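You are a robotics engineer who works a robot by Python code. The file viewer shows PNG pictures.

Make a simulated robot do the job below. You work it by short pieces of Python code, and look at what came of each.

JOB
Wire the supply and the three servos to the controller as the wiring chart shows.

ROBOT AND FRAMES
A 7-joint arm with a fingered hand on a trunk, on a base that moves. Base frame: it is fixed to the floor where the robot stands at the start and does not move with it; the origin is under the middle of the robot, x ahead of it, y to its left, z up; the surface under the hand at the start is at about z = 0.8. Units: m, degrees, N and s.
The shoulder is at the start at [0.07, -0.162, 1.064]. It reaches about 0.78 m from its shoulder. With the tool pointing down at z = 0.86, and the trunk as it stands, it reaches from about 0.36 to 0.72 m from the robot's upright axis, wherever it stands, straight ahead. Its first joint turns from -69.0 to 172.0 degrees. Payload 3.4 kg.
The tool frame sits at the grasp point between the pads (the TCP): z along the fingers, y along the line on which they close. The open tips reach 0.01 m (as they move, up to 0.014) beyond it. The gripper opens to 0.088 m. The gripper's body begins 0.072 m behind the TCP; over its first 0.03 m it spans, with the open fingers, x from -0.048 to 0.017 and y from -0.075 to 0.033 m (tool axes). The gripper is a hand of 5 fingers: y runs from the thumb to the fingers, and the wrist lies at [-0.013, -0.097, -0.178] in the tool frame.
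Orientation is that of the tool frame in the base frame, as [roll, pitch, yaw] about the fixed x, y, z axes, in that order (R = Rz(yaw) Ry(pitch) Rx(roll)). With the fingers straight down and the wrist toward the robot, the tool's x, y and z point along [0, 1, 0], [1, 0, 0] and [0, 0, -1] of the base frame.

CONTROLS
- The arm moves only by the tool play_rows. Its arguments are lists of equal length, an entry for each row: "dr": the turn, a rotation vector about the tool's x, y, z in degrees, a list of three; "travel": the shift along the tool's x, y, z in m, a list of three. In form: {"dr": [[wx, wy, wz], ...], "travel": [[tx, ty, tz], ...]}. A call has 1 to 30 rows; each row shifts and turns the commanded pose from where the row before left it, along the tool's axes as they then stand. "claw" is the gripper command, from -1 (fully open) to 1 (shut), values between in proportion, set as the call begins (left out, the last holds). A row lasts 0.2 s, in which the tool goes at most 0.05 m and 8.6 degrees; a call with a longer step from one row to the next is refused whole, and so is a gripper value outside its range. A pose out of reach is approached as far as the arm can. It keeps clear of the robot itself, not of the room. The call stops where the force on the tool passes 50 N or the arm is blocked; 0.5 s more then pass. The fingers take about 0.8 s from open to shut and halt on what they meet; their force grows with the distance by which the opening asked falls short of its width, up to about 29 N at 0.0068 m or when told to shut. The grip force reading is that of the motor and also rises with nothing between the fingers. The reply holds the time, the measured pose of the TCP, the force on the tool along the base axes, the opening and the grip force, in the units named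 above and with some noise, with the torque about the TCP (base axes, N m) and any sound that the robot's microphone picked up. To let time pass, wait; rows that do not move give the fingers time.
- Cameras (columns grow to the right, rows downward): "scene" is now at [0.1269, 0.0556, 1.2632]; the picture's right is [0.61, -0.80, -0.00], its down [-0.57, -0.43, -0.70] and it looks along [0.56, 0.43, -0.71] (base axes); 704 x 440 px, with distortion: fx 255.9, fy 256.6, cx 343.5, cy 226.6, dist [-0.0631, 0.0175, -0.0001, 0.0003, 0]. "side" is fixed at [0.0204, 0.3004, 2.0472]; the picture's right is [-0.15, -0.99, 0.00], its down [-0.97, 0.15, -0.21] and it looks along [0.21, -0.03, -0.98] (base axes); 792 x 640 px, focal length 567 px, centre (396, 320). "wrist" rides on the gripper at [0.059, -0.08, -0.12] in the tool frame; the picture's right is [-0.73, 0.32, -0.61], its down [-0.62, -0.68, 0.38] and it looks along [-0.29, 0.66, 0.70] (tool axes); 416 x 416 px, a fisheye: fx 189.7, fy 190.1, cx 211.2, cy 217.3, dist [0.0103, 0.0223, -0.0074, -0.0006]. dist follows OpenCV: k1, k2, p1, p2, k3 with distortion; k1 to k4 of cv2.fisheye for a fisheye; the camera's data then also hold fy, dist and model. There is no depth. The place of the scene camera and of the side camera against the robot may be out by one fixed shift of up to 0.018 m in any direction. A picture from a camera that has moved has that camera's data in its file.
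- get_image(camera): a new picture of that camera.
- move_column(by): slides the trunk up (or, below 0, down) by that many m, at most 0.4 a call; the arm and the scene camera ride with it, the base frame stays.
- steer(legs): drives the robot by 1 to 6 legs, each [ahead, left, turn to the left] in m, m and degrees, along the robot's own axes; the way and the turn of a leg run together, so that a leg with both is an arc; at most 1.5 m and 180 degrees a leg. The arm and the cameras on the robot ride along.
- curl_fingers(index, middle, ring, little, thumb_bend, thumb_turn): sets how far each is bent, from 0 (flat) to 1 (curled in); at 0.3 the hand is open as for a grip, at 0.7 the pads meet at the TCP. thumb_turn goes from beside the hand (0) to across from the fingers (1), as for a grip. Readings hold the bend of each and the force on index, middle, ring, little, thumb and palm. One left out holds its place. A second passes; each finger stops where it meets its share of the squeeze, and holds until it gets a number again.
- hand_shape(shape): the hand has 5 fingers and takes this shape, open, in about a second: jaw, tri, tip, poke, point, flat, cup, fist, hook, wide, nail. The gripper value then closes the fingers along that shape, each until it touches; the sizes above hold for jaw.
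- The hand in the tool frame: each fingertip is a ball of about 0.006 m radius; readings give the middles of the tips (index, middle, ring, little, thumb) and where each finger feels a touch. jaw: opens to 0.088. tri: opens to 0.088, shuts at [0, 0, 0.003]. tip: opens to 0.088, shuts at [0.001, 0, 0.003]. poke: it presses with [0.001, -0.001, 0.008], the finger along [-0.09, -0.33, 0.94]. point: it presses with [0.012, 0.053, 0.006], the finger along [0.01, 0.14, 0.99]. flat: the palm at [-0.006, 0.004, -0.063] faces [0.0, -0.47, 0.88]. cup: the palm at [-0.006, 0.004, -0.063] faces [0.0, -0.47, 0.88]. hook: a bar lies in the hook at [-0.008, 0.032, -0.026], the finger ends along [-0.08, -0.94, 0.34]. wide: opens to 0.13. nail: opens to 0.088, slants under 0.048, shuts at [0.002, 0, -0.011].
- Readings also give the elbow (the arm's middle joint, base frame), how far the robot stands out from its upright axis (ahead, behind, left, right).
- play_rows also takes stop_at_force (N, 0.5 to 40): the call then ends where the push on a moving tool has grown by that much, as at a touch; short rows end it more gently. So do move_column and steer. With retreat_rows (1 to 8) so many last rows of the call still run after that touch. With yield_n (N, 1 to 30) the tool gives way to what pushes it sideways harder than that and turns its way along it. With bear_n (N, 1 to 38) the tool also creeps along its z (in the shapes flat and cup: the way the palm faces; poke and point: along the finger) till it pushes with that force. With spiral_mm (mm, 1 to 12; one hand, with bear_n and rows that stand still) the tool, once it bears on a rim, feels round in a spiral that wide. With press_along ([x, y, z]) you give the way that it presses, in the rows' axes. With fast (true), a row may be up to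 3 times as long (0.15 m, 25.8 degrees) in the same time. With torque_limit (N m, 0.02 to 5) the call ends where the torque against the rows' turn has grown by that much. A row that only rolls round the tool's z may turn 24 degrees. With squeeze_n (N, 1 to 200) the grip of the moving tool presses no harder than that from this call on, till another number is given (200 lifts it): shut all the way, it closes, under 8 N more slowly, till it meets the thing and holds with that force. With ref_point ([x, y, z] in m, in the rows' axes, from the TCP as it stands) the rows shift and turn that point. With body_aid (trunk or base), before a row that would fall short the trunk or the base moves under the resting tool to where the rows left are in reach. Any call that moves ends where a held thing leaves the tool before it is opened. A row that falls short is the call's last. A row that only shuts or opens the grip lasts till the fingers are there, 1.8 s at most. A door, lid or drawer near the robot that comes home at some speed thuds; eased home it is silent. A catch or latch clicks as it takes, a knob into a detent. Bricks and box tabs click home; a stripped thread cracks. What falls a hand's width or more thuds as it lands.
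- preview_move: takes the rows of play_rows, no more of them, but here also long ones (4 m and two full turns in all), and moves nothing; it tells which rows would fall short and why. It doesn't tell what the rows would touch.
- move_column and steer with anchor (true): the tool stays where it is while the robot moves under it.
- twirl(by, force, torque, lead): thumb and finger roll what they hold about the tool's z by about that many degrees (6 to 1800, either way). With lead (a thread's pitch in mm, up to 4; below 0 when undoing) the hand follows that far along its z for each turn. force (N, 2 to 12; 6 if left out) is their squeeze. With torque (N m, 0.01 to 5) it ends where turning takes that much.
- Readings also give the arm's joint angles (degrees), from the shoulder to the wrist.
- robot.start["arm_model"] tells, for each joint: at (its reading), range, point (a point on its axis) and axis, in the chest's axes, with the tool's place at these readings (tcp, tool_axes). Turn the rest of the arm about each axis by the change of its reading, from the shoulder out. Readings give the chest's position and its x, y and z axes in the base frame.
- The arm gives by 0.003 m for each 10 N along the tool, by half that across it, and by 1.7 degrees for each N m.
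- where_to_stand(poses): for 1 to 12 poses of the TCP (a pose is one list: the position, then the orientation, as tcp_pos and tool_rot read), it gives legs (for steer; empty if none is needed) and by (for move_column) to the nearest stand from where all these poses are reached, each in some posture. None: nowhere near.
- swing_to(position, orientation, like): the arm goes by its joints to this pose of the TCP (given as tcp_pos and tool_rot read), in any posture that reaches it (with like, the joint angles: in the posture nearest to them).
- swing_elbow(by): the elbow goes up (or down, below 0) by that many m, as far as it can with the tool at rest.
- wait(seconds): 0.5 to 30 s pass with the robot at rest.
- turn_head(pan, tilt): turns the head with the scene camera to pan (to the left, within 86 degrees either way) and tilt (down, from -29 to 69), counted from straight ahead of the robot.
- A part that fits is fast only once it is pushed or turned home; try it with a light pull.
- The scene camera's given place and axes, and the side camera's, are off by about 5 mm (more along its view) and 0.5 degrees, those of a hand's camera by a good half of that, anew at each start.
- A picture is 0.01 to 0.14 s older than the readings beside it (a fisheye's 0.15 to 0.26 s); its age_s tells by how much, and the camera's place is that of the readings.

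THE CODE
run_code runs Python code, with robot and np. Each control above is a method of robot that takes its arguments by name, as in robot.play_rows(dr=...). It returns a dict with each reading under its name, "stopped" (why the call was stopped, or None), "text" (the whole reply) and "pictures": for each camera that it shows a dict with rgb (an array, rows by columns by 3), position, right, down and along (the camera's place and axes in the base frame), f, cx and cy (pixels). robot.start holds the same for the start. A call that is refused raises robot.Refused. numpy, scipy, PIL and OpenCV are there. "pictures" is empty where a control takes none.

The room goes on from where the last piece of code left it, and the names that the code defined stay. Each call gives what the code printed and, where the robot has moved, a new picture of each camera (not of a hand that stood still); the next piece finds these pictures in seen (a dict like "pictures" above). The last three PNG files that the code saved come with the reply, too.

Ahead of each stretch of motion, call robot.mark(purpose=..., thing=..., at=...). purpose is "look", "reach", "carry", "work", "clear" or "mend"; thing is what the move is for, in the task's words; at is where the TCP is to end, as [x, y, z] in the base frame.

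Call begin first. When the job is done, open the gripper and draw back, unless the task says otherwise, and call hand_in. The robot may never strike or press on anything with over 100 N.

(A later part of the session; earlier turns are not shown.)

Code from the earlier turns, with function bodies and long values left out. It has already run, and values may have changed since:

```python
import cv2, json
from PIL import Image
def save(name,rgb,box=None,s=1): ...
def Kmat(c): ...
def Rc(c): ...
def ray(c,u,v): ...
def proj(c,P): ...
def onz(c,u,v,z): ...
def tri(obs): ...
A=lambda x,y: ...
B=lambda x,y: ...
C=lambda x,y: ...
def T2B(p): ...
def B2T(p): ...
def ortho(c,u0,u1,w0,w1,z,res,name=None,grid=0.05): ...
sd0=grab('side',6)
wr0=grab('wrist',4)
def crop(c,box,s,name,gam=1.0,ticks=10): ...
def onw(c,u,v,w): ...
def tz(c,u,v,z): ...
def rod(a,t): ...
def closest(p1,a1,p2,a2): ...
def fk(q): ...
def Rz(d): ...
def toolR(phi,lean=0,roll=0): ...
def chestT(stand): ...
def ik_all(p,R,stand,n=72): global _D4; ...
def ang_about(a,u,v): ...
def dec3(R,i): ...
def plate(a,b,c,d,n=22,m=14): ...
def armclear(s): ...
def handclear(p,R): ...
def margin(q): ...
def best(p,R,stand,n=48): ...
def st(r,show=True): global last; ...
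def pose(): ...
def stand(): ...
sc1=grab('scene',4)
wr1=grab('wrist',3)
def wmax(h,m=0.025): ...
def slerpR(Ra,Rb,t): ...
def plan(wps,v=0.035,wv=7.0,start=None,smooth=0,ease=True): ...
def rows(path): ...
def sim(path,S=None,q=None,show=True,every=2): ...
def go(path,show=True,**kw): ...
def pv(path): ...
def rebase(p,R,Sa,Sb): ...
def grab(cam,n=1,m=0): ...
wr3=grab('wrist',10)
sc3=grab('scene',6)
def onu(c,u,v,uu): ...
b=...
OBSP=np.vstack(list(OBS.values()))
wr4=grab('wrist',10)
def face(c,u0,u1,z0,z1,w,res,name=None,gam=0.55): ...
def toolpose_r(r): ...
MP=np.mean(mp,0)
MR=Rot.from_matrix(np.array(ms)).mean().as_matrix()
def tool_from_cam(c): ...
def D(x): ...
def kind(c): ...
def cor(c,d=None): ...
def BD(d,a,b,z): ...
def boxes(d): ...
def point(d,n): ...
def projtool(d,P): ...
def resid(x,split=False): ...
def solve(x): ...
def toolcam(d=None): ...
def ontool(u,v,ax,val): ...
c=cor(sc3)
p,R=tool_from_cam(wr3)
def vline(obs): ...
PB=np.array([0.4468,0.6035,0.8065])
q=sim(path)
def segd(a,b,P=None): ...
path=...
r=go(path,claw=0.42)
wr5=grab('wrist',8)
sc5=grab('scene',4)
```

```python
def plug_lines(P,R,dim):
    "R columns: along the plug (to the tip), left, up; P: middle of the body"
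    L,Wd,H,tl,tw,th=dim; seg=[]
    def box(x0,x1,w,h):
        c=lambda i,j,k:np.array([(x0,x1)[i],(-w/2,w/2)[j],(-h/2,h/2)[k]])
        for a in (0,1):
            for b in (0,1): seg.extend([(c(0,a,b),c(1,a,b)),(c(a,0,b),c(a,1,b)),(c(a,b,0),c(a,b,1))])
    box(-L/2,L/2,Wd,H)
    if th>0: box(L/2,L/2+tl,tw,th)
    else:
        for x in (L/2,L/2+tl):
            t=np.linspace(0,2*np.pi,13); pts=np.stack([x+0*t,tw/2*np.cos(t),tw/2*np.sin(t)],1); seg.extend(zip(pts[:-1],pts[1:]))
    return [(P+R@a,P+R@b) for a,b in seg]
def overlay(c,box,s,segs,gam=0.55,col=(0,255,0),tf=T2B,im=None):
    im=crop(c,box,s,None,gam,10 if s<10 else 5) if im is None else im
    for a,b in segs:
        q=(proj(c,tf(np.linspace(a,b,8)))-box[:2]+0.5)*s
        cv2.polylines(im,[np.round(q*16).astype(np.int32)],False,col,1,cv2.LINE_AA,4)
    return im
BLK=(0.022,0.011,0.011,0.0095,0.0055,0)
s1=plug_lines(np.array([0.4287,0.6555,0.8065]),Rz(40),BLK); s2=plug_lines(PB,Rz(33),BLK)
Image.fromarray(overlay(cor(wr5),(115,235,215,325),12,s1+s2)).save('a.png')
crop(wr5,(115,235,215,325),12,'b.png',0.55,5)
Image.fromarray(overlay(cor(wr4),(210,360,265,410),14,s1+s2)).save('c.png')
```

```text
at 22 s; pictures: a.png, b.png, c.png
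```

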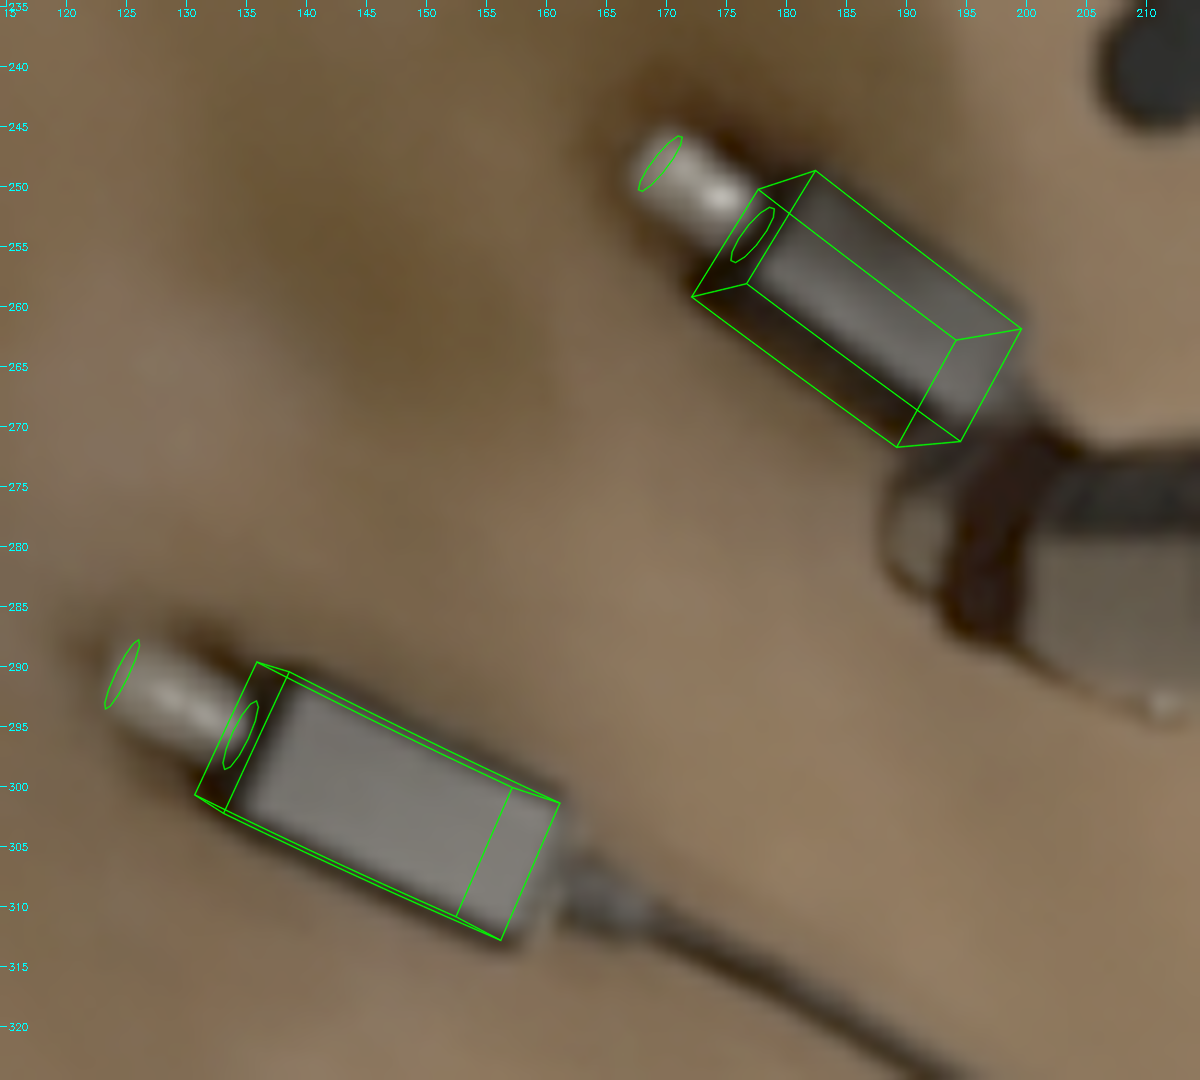

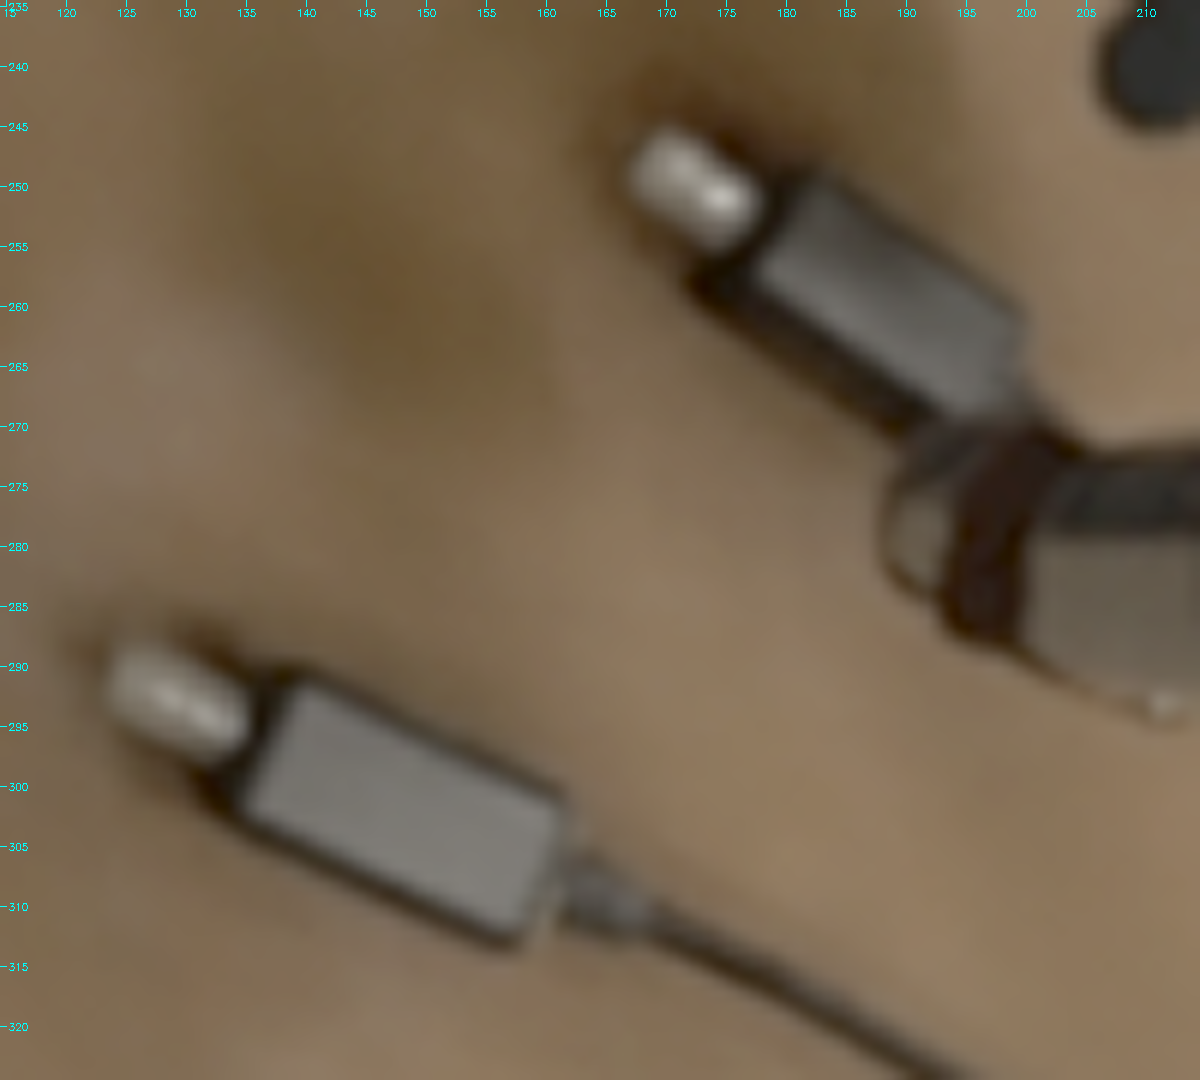

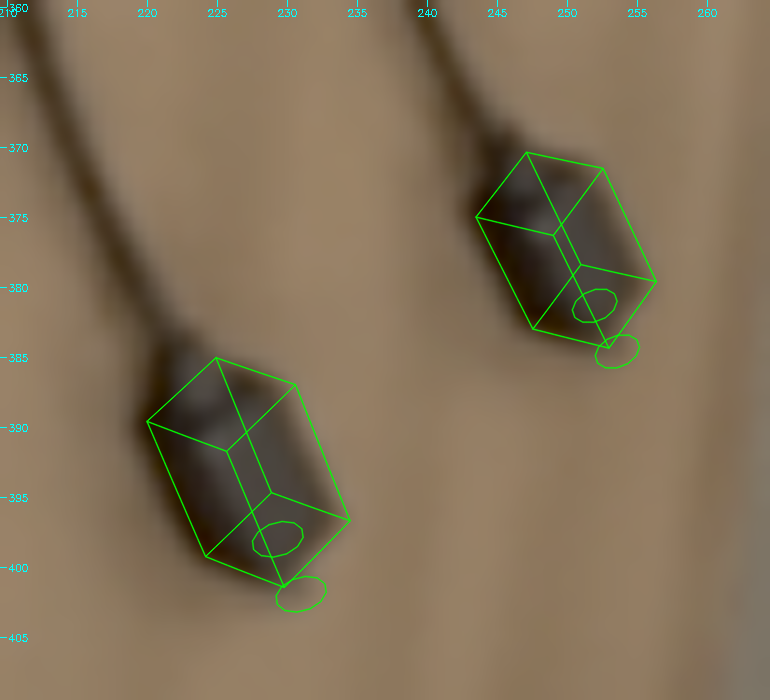

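```python
p,R=tool_from_cam(wr5)
Rg=toolR(33.3,0,5.5)
grip=np.array([0.4466,0.6036,0])-0.003*Rg[:,0]
tgt=grip-Rg@np.array([0.0003,-0.0008,0.003]); tgt[2]=0.8095
print(p,tgt)
r=robot.move_column(by=-0.018); st(r)
dz=-0.018
p=p+[0,0,dz]
path=plan([(np.r_[tgt[:2],0.817],Rg),(tgt,Rg)],start=(p,R),v=0.004,ease=False); sim(path,every=3)
r=go(path,stop_at_force=2.5); print(r['text'])
wr6=grab('wrist',6); print(tool_from_cam(wr6)[0])
Image.fromarray(overlay(cor(wr6),(160,210,250,300),12,s2)).save('a.png')
```

```text
[0.4478 0.6029 0.8438] [0.4444 0.6009 0.8095]
t 23.0 stop None p [0.4456 0.6034 0.825 ] phi 34.3 zdir [-0.079  0.119 -0.99 ] F [-0.8  0.  -0.2] w 0.0263 gf 0.1
   q [62.4, 45.0, -110.3, 45.6, 87.8, -72.9, 153.1] el [0.362 0.454 1.183] stand [ 0.002  0.18  89.976  1.305]
0 [0.447 0.602 0.823] err 0.000 [  61.   43. -110.   41.   89.  -73.  151.] el [0.35 0.46 1.18] arm 0.033 hand 0.020
3 [0.444 0.601 0.813] err 0.000 [  59.   39. -110.   35.   90.  -74.  149.] el [0.34 0.46 1.17] arm 0.030 hand 0.018
4 [0.444 0.601 0.81 ] err 0.000 [  58.   38. -110.   33.   90.  -74.  148.] el [0.33 0.47 1.16] arm 0.030 hand 0.018
t 24.7 stop stopped in row 5: the force on the tool changed by as much as was asked; the commanded pose now lies on the row's line, as far along as the tool got p [0.4439 0.5997 0.8126] phi 32.9 zdir [-0.055  0.082 -0.995] F [ 0.5 -0.4  0.3] w 0.0263 gf 0.1
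   q [59.6, 40.3, -109.5, 37.5, 88.8, -74.2, 151.1] el [0.338 0.461 1.17 ] stand [ 0.001  0.18  89.976  1.305]
clock: 24.7
tcp_pos: [0.7441, -0.0548, 0.8126]
tool_rot: [-174.3, 0.1, -24.8]
wrist_force: [-0.1, -0.6, 0.3]
wrist_torque: [-0.01, -0.01, -0.02]
width: 0.0263
finger_force: 0.1
shape: tip
bend: [0.58, 0.93, 0.95, 0.96, 0.58, 1.0]
finger forces: [0.3, 0.1, 0.1, 0.1, 0.0, 0.0]
fingertips: [[-0.0002, 0.0182, 0.0029], [-0.0079, -0.0033, -0.0408], [-0.0206, -0.0064, -0.0464], [-0.0311, -0.0071, -0.0523], [-0.0002, -0.02, 0.0024]]
joint angles: [59.6, 40.3, -109.5, 37.5, 88.8, -74.2, 151.1]
elbow: [0.57, -0.0397, 1.1698]
joints allow a turn about the tool's z of: [10.0, -130.0]
trunk travel left (down, up): [-0.79, 0.15]
robot x, y, heading: [0.1526, 0.0969, 32.2]
stands out: [0.54, 0.261, 0.261, 0.481]
chest position: [0.1529, 0.095, 1.3047]
chest axes: [[0.8455, 0.534, -0.0007], [-0.534, 0.8455, 0.002], [0.0017, -0.0014, 1.0]]
head pan, tilt: [0.0, 65.9]
stopped in row 5: the force on the tool changed by as much as was asked; the commanded pose now lies on the row's line, as far along as the tool got
clock: 24.7
tcp_pos: [0.7441, -0.0548, 0.8126]
tool_rot: [-174.3, 0.1, -24.8]
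wrist_force: [-0.1, -0.6, 0.3]
wrist_torque: [-0.01, -0.01, -0.02]
width: 0.0263
finger_force: 0.1
shape: tip
bend: [0.58, 0.93, 0.95, 0.96, 0.58, 1.0]
finger forces: [0.3, 0.1, 0.1, 0.1, 0.0, 0.0]
fingertips: [[-0.0002, 0.0182, 0.0029], [-0.0079, -0.0033, -0.0408], [-0.0206, -0.0064, -0.0464], [-0.0311, -0.0071, -0.0523], [-0.0002, -0.02, 0.0024]]
joint angles: [59.6, 40.3, -109.5, 37.5, 88.8, -74.2, 151.1]
elbow: [0.57, -0.0397, 1.1698]
joints allow a turn about the tool's z of: [10.0, -130.0]
trunk travel left (down, up): [-0.79, 0.15]
robot x, y, heading: [0.1526, 0.0969, 32.2]
stands out: [0.54, 0.261, 0.261, 0.481]
chest position: [0.1529, 0.095, 1.3047]
chest axes: [[0.8455, 0.534, -0.0007], [-0.534, 0.8455, 0.002], [0.0017, -0.0014, 1.0]]
head pan, tilt: [0.0, 65.9]
stopped in row 5: the force on the tool changed by as much as was asked; the commanded pose now lies on the row's line, as far along as the tool got
[0.4457 0.6    0.8124]
at 25 s; pictures: scene, wrist, side, a.png
```

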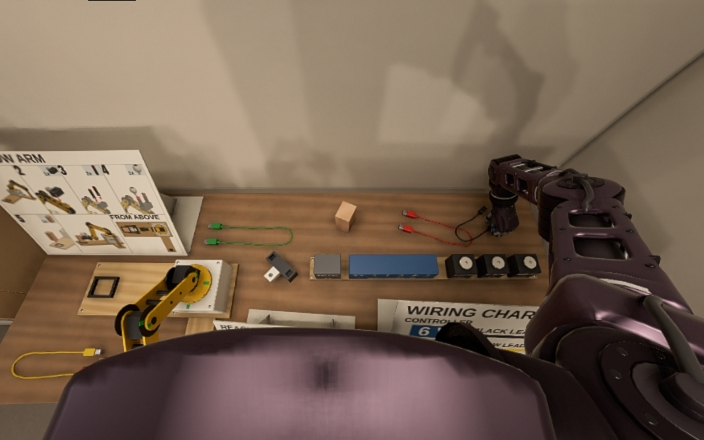

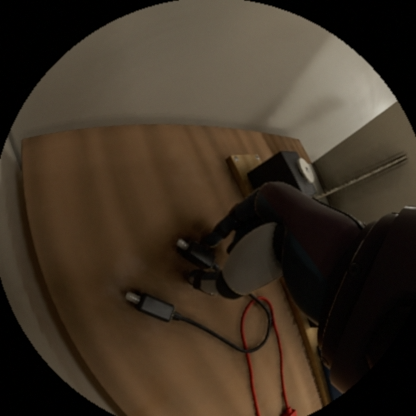

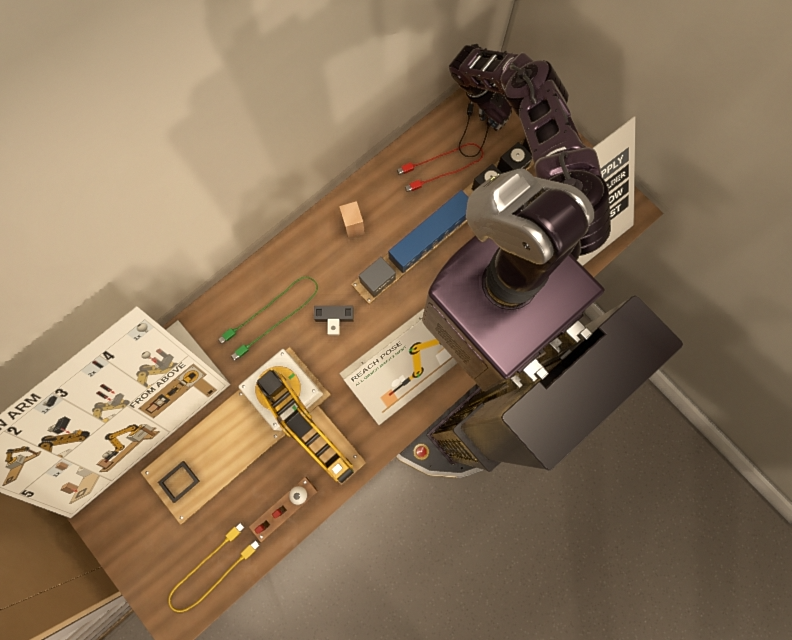

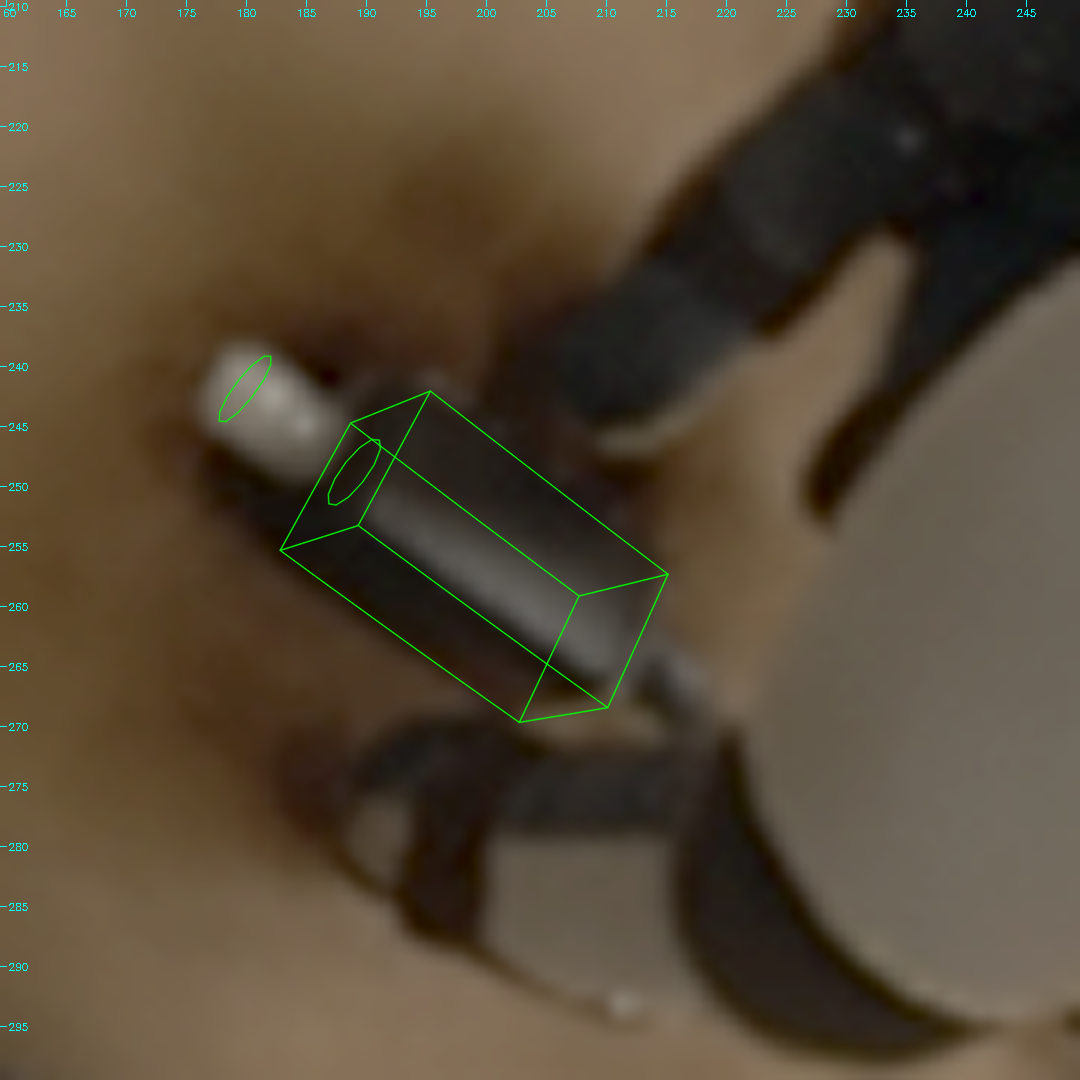

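```python
def still(n=2,**kw):
    r=robot.play_rows(dr=[[0,0,0]]*n,travel=[[0,0,0]]*n,**kw); st(r); return r
r=still(1,claw=1,squeeze_n=20); print(r['text'])
wr7=grab('wrist',6); print(tool_from_cam(wr7)[0])
Image.fromarray(overlay(cor(wr7),(160,210,250,300),12,s2,gam=0.45)).save('a.png')
```

```text
t 26.3 stop None p [0.4439 0.5996 0.8124] phi 32.9 zdir [-0.056  0.084 -0.995] F [0.6 0.6 0.3] w 0.0093 gf 20.5
   q [59.6, 40.3, -109.5, 37.5, 88.8, -74.2, 151.1] el [0.341 0.46  1.167] stand [ 0.001  0.18  89.976  1.305]
clock: 26.3
tcp_pos: [0.744, -0.0548, 0.8124]
tool_rot: [-174.2, 0.1, -24.8]
wrist_force: [0.8, -0.2, 0.3]
mean force: [-0.29, -0.24, 0.24]
wrist_torque: [0.03, -0.01, 0.02]
width: 0.0093
finger_force: 20.5
shape: tip
bend: [0.66, 0.97, 0.98, 0.99, 0.65, 1.0]
finger forces: [18.8, 0.0, 0.1, 0.0, 18.8, 0.0]
fingertips: [[0.0006, 0.0106, 0.0029], [-0.0064, -0.0037, -0.0439], [-0.021, -0.006, -0.0503], [-0.0297, -0.0069, -0.0556], [-0.0004, -0.0102, 0.0025]]
touch: [[0.0013, 0.0071, 0.0026], -, -, -, [-0.0003, -0.0068, 0.0015]]
joint angles: [59.6, 40.3, -109.5, 37.5, 88.8, -74.2, 151.1]
elbow: [0.5714, -0.0426, 1.167]
joints allow a turn about the tool's z of: [10.0, -130.0]
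trunk travel left (down, up): [-0.79, 0.15]
robot x, y, heading: [0.1526, 0.0969, 32.2]
stands out: [0.54, 0.261, 0.261, 0.481]
chest position: [0.153, 0.095, 1.3048]
chest axes: [[0.8455, 0.534, -0.0007], [-0.534, 0.8455, 0.0021], [0.0017, -0.0014, 1.0]]
head pan, tilt: [0.0, 65.9]
[0.4457 0.6001 0.8123]
at 26 s; pictures: scene, wrist, side, a.png
```

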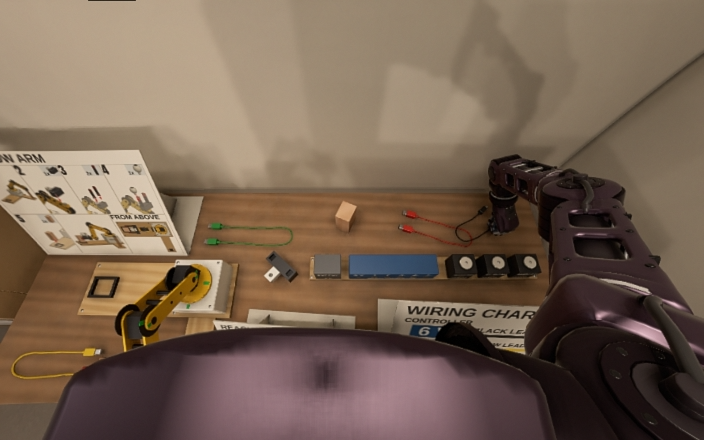

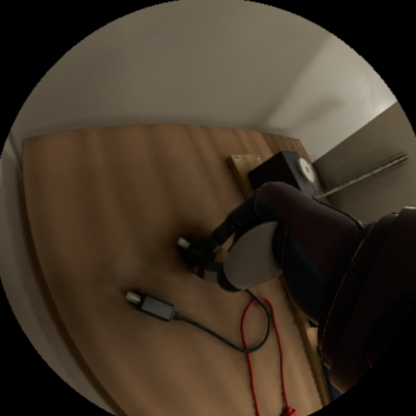

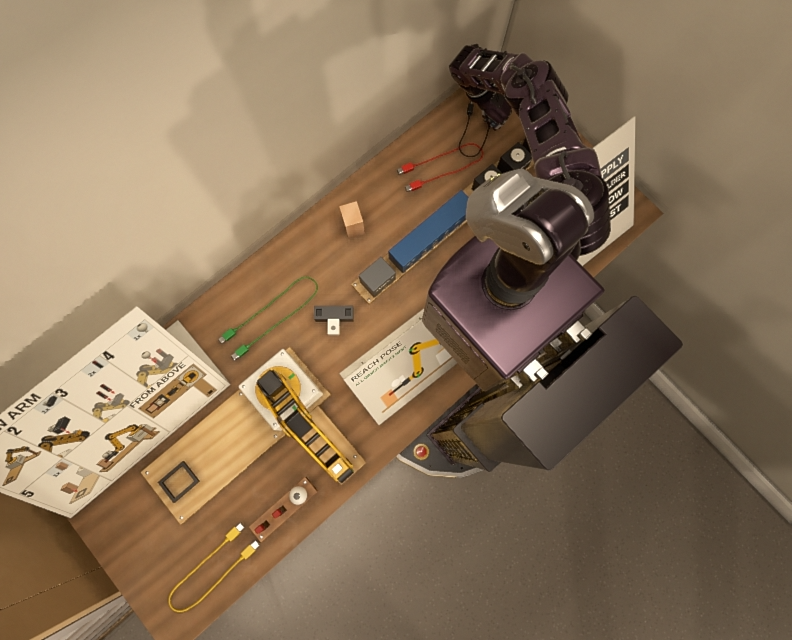

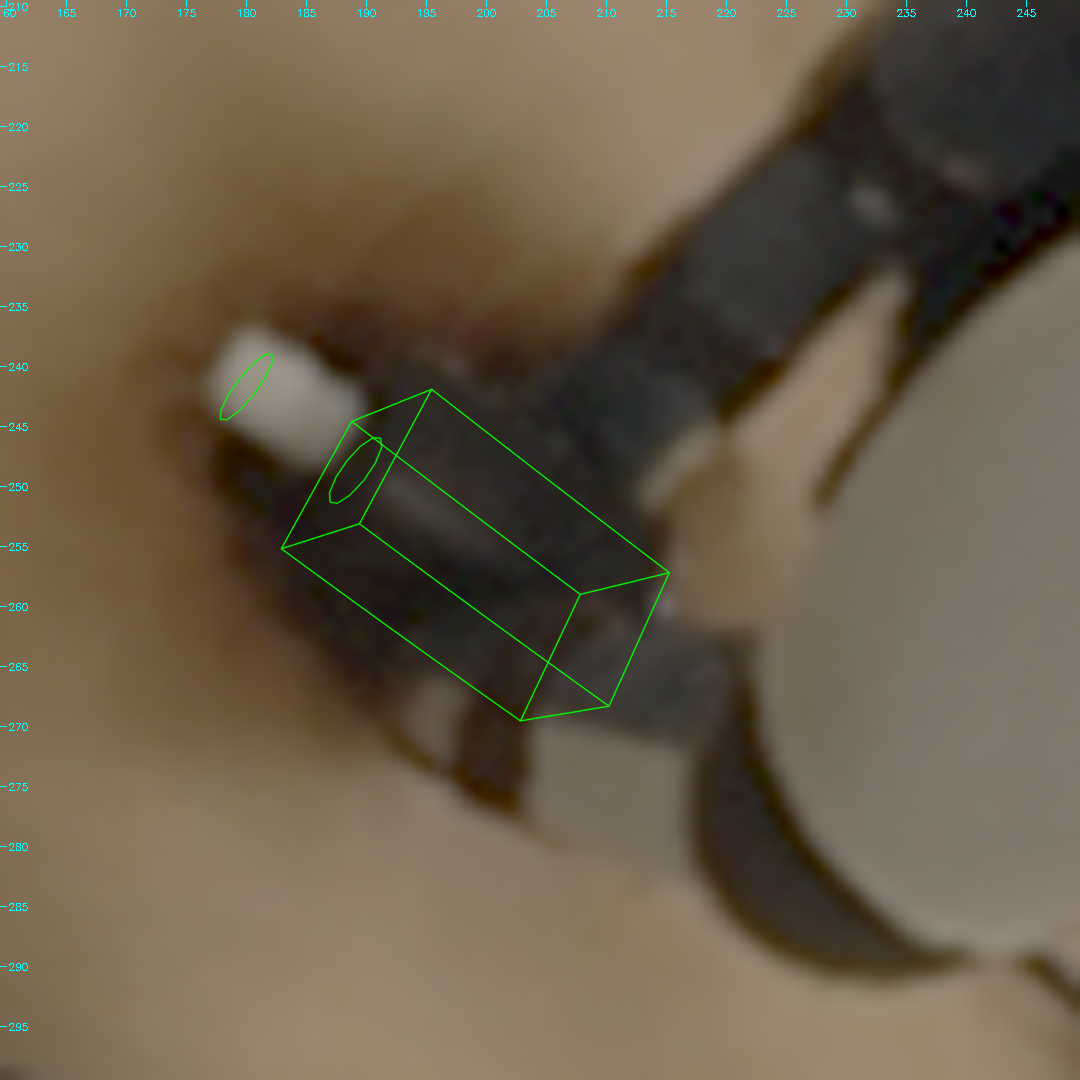

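```python
p7,R7=tool_from_cam(wr7)
tip=tz(cor(wr7),179.2,239.8,0.807); print('tip in tool',R7.T@(tip-p7),'plug dir',R7.T@np.array([np.cos(np.radians(34)),np.sin(np.radians(34)),0]))
pts=[(488.3,124.3),(486,135),(480,149),(475,154.5),(469,156),(463,154),(459,148),(460,141),(465,130),(468.7,114.5)]
pp=np.array([tz(cor(sd0),*q,0.804) for q in pts]); print('black len',np.linalg.norm(np.diff(pp,axis=0),axis=1).sum())
KP={'sup':((-0.029,0.428,0.83),toolR(90,0,5)),'6V':((0.047,0.428,0.83),toolR(90,0,5)),'k2':((0.122,0.425,0.83),toolR(90)),'k3':((0.156,0.425,0.83),toolR(90)),'k5':((0.223,0.425,0.83),toolR(90)),'v1':((0.316,0.425,0.83),toolR(90)),'v2':((0.4,0.425,0.83),toolR(90)),'v3':((0.482,0.425,0.83),toolR(90)),
'cor0':((0.08,0.41,0.81),toolR(0)),'cor45':((0.06,0.41,0.81),toolR(45)),'rear':((-0.08,0.56,0.81),toolR(135)),'green':((-0.358,0.598,0.81),toolR(180)),'red':((0.195,0.595,0.81),toolR(160))}
for S in [(u,0.18,90,z) for u in (-0.55,-0.45,-0.35,-0.25,-0.15,-0.05) for z in (1.28,1.36)]:
    print(S,' '.join('%s:%s'%(k,'-' if (b:=best(p,R,S,36)) is None else '%d/%d'%(b['c']*1000,b['m'])) for k,(p,R) in KP.items()))
```

```text
tip in tool [ 0.0248 -0.001   0.0053] plug dir [ 0.9999 -0.016  -0.0005]
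black len 0.23159633563641446
(-0.55, 0.18, 90, 1.28) sup:44/17 6V:52/34 k2:52/37 k3:38/35 k5:- v1:- v2:- v3:- cor0:- cor45:71/34 rear:85/24 green:13/14 red:-
(-0.55, 0.18, 90, 1.36) sup:44/25 6V:52/39 k2:52/23 k3:- k5:- v1:- v2:- v3:- cor0:- cor45:72/17 rear:60/23 green:13/6 red:-
(-0.45, 0.18, 90, 1.28) sup:44/15 6V:52/19 k2:52/29 k3:38/31 k5:24/37 v1:- v2:- v3:- cor0:120/17 cor45:78/23 rear:87/21 green:13/5 red:-
(-0.45, 0.18, 90, 1.36) sup:44/15 6V:52/20 k2:52/31 k3:38/37 k5:5/10 v1:- v2:- v3:- cor0:- cor45:73/25 rear:97/23 green:13/6 red:-
(-0.35, 0.18, 90, 1.28) sup:44/1 6V:52/10 k2:52/18 k3:38/21 k5:27/11 v1:22/18 v2:- v3:- cor0:122/20 cor45:100/13 rear:100/7 green:13/5 red:86/24
(-0.35, 0.18, 90, 1.36) sup:44/9 6V:52/11 k2:52/18 k3:38/21 k5:21/16 v1:-2/1 v2:- v3:- cor0:64/21 cor45:70/17 rear:100/15 green:13/9 red:-
(-0.25, 0.18, 90, 1.28) sup:- 6V:- k2:52/7 k3:38/9 k5:27/11 v1:32/16 v2:30/23 v3:-14/2 cor0:51/15 cor45:52/5 rear:100/1 green:13/6 red:101/19
(-0.25, 0.18, 90, 1.36) sup:9/4 6V:52/6 k2:52/7 k3:38/9 k5:24/16 v1:24/13 v2:11/6 v3:- cor0:60/21 cor45:65/13 rear:100/5 green:13/5 red:61/25
(-0.15, 0.18, 90, 1.28) sup:44/0 6V:- k2:-20/0 k3:-23/2 k5:27/7 v1:32/13 v2:36/15 v3:37/25 cor0:77/14 cor45:75/5 rear:100/0 green:13/6 red:50/19
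(-0.15, 0.18, 90, 1.36) sup:44/2 6V:12/4 k2:6/5 k3:6/6 k5:24/8 v1:28/16 v2:30/14 v3:22/8 cor0:66/18 cor45:74/10 rear:100/4 green:- red:59/25
(-0.05, 0.18, 90, 1.28) sup:44/2 6V:52/1 k2:- k3:- k5:-30/0 v1:32/6 v2:36/14 v3:40/26 cor0:83/17 cor45:99/6 rear:100/2 green:- red:59/21
(-0.05, 0.18, 90, 1.36) sup:44/3 6V:52/3 k2:9/2 k3:9/3 k5:21/1 v1:28/6 v2:33/16 v3:35/14 cor0:83/20 cor45:80/8 rear:22/4 green:- red:65/29
at 26 s; pictures: none, as the robot has not moved
```

```python
p,R=pose()
path=plan([(p+[0,0,0.03],R),((0.425,0.595,0.93),toolR(55,-5,10)),((0.42,0.585,1.10),toolR(90,-35,5))],v=0.03,wv=7,smooth=8); q=sim(path); pv(path)
```

```text
0 [0.444 0.6   0.826] err 0.000 [  61.   43. -110.   42.   88.  -75.  153.] el [0.35 0.46 1.18] arm 0.031 hand 0.020
2 [0.436 0.598 0.88 ] err 0.000 [  72.   55. -113.   69.   79.  -77.  160.] el [0.4  0.43 1.23] arm 0.052 hand 0.028
4 [0.426 0.595 0.932] err 0.000 [  80.   65. -115.   90.   69.  -79.  161.] el [0.43 0.4  1.27] arm 0.083 hand 0.045
6 [0.423 0.592 0.984] err 0.000 [  91.   73. -121.  107.   57.  -81.  163.] el [0.45 0.36 1.29] arm 0.110 hand 0.074
8 [0.422 0.589 1.036] err 0.000 [ 113.   81. -138.  120.   47.  -81.  162.] el [0.46 0.32 1.31] arm 0.097 hand 0.107
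10 [0.42  0.586 1.087] err 0.000 [ 42.  92. -59. 130.  37. -81. 153.] el [0.47 0.27 1.31] arm 0.089 hand 0.142
11 [0.42  0.585 1.1  ] err 0.000 [ 42.  95. -59. 132.  35. -79. 153.] el [0.47 0.26 1.32] arm 0.089 hand 0.150
would fall short: row 10, 11, 12 (row 10: joint 3, 6 at its end (1 is at the shoulder); short by 0.01 m and 2.0 degrees; another posture of the arm reaches the last pose; with body_aid the robot looks for a place from which the rows are in reach)
fingertips at the last pose, as now bent (base frame): [[0.725, -0.046, 1.097], [0.692, -0.056, 1.132], [0.677, -0.061, 1.129], [0.668, -0.065, 1.128], [0.714, -0.03, 1.099]]
at 26 s; pictures: scene, wrist, side
```

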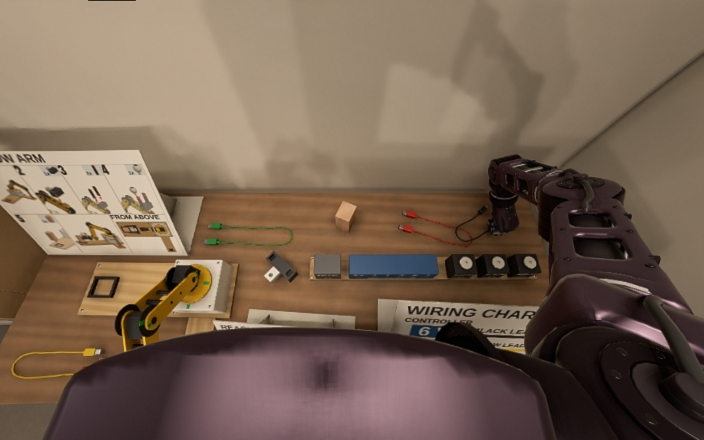

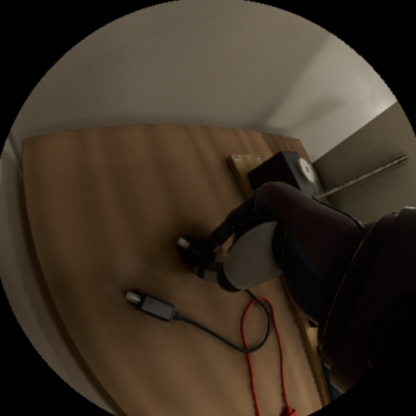

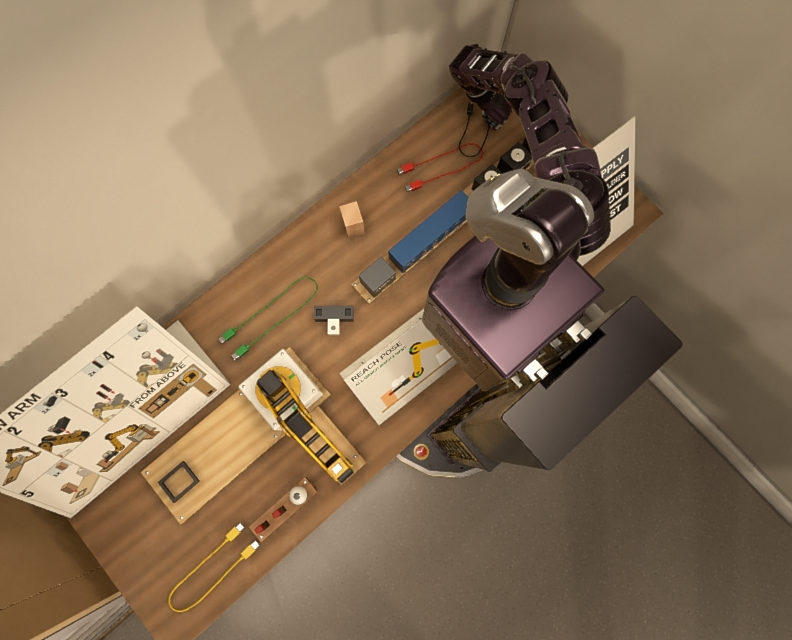

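```python
robot.mark(purpose='carry',thing='black lead',at=T2B([-0.029,0.42,0.83]).tolist())
path=plan([(p+[0,0,0.03],R),((0.43,0.595,0.92),toolR(60,-5,10)),((0.43,0.585,1.0),toolR(90,-25,5))],v=0.03,wv=7,smooth=8); q=sim(path); pv(path)
r=go(path)
if not r['stopped']:
    r=robot.move_column(by=0.13); st(r)
print(r['fingertips'],r.get('touch'))
wr8=grab('wrist',4); sc8=grab('scene',4)
crop(wr8,(140,190,300,416),5,'a.png',0.55,10); crop(sc8,(390,100,660,290),5,'b.png',0.6,10);
```

```text
0 [0.444 0.6   0.827] err 0.000 [  62.   43. -110.   42.   88.  -75.  153.] el [0.35 0.46 1.18] arm 0.031 hand 0.020
2 [0.438 0.598 0.874] err 0.000 [  71.   55. -113.   68.   79.  -76.  159.] el [0.4  0.44 1.23] arm 0.053 hand 0.028
4 [0.432 0.595 0.912] err 0.000 [  78.   63. -115.   85.   69.  -76.  158.] el [0.42 0.41 1.26] arm 0.081 hand 0.042
6 [0.43  0.592 0.945] err 0.000 [  82.   71. -117.  100.   56.  -76.  158.] el [0.44 0.37 1.28] arm 0.116 hand 0.068
8 [0.43  0.588 0.977] err 0.000 [  85.   79. -117.  112.   42.  -75.  157.] el [0.46 0.33 1.29] arm 0.101 hand 0.100
10 [0.43  0.585 1.   ] err 0.000 [  86.   85. -118.  119.   32.  -73.  154.] el [0.47 0.3  1.29] arm 0.094 hand 0.126
every row is in reach
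fingertips at the last pose, as now bent (base frame): [[0.731, -0.055, 0.996], [0.703, -0.062, 1.037], [0.688, -0.067, 1.036], [0.679, -0.072, 1.037], [0.719, -0.039, 0.999]]
t 29.6 stop None p [0.4287 0.5861 0.9991] phi 87.9 zdir [-0.072  0.425 -0.902] F [-0.4 -0.  -0.6] w 0.0092 gf 19.7
   q [86.4, 84.0, -118.3, 119.2, 31.3, -74.0, 154.8] el [0.466 0.307 1.289] stand [ 0.001  0.179 89.976  1.306]
t 31.6 stop None p [0.4273 0.5862 1.1288] phi 88.0 zdir [-0.072  0.424 -0.903] F [-0.6  0.3  0.4] w 0.0092 gf 19.9
   q [89.6, 84.0, -121.1, 119.6, 31.8, -74.2, 154.8] el [0.466 0.307 1.421] stand [ 0.002  0.178 89.976  1.432]
[[0.0006, 0.0106, 0.0029], [-0.0073, -0.0015, -0.0499], [-0.0203, -0.0046, -0.055], [-0.0312, -0.005, -0.0585], [0.0014, -0.01, 0.0011]] [[0.0008, 0.0074, 0.0031], None, None, None, [0.0014, -0.0072, 0.0017]]
at 34 s; pictures: scene, wrist, side, a.png, b.png
```

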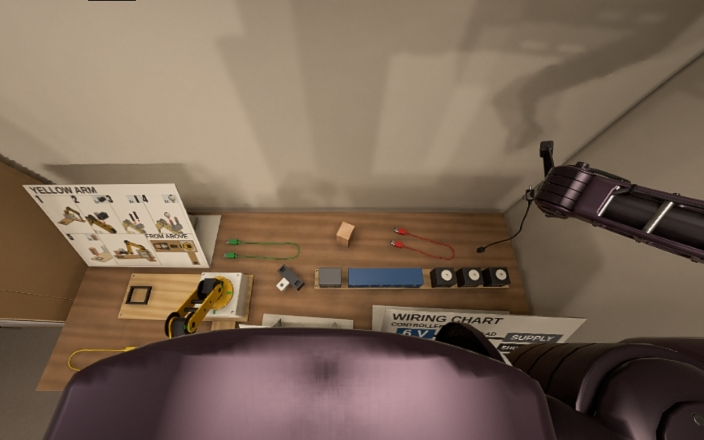

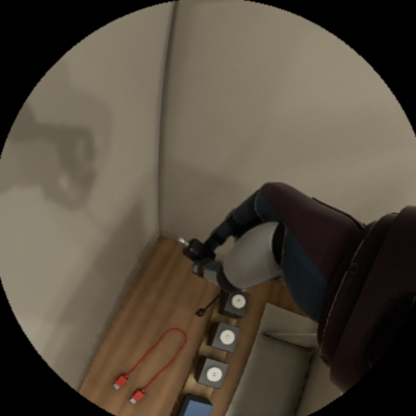

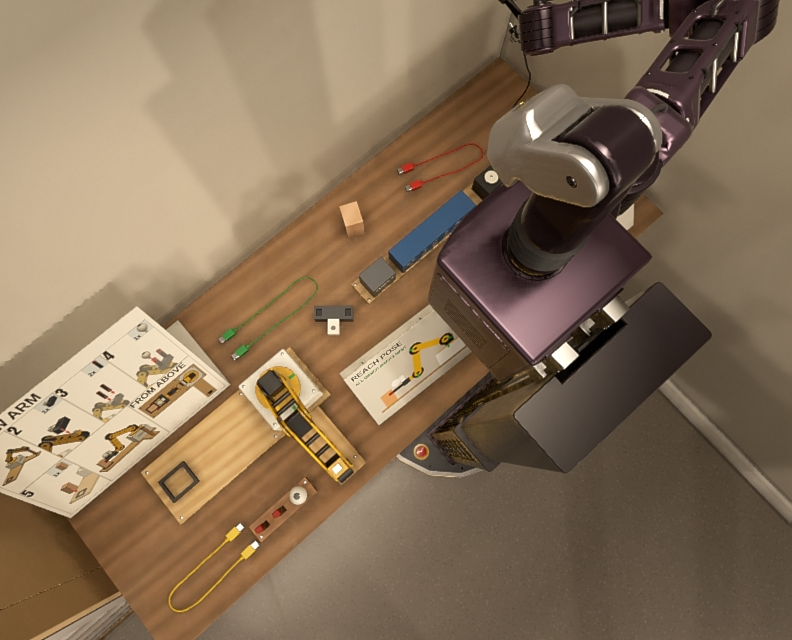

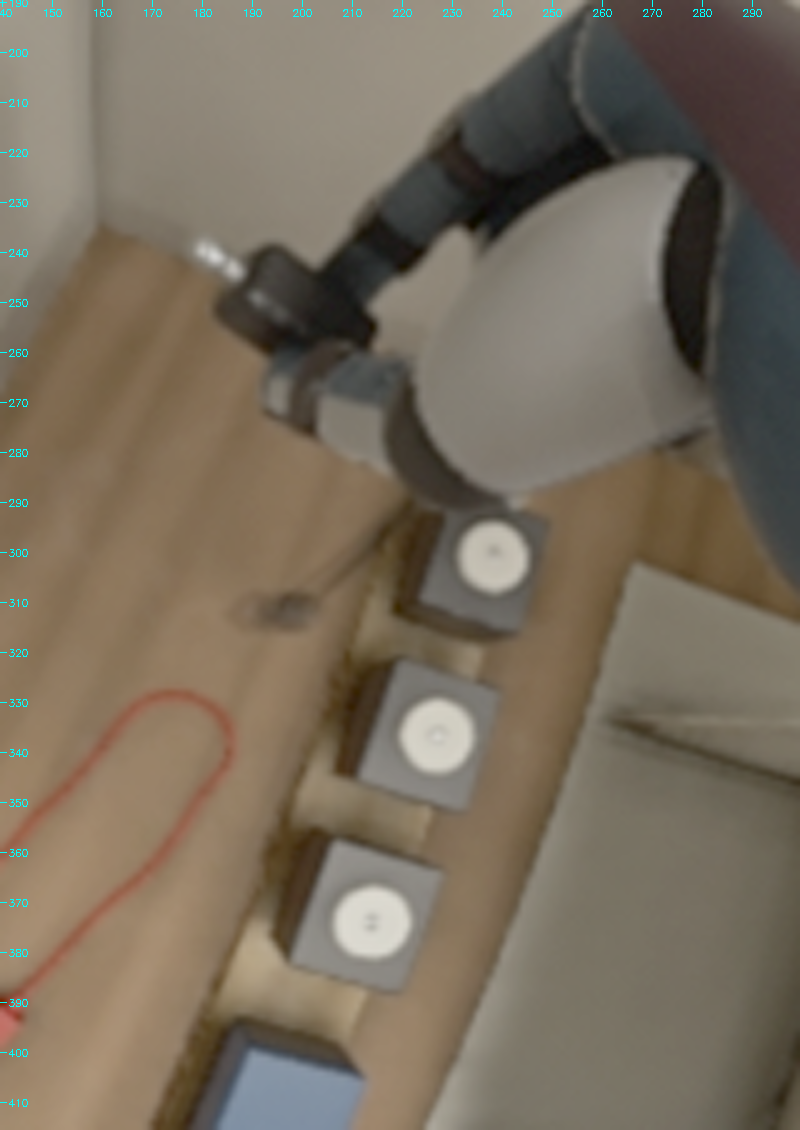

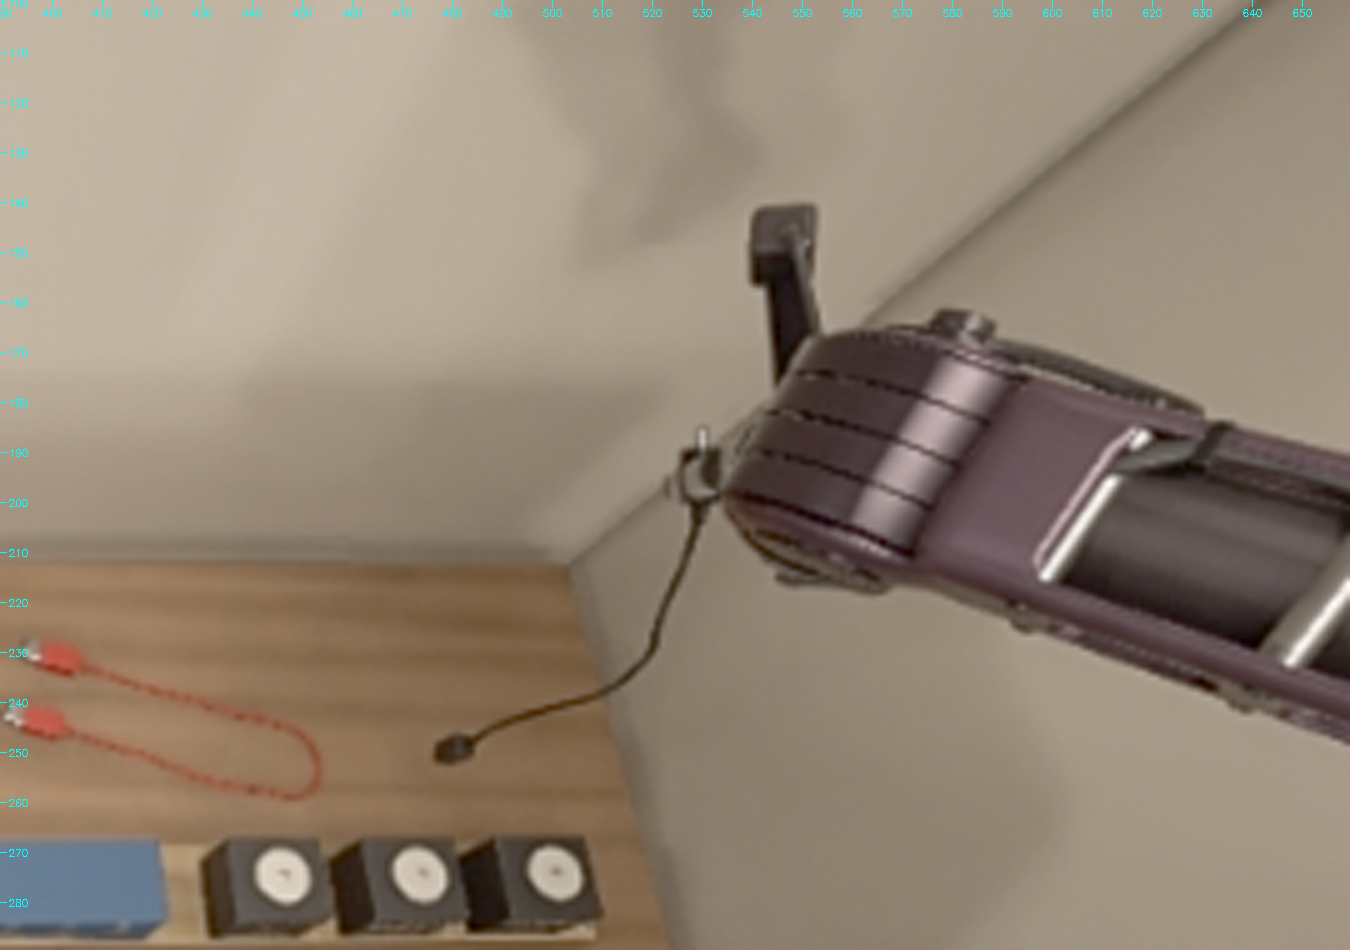

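```python
def snap():
    w=robot.get_image(camera='wrist')['pictures']['wrist']; s=robot.get_image(camera='scene')['pictures']['scene']; return w,s
w_,s_=snap()
a=crop(w_,(160,220,260,340),8,None,0.55,10); b=crop(s_,(450,160,560,280),8,None,0.6,10); Image.fromarray(np.hstack([a,b])).save('a.png')
print(B2T(tri([(cor(wr8),196,311),(cor(sc8),480.3,249)])[0]),tri([(cor(wr8),196,311),(cor(sc8),480.3,249)])[1])
p8,R8=tool_from_cam(wr8)
for n,a,b in [('tip',(179.2,239.5),(530,185.2))]:
    x,e=tri([(cor(wr8),*a),(cor(sc8),*b)]); print(R8.T@(B2T(x)-p8),e)
```

```text
[0.4251 0.5522 0.8794] [np.float64(0.0023803075739456617), np.float64(0.002380307573945631)]
[0.024  0.0011 0.01  ] [np.float64(0.0008713247242914303), np.float64(0.0008713247242913995)]
at 34 s; pictures: a.png
```

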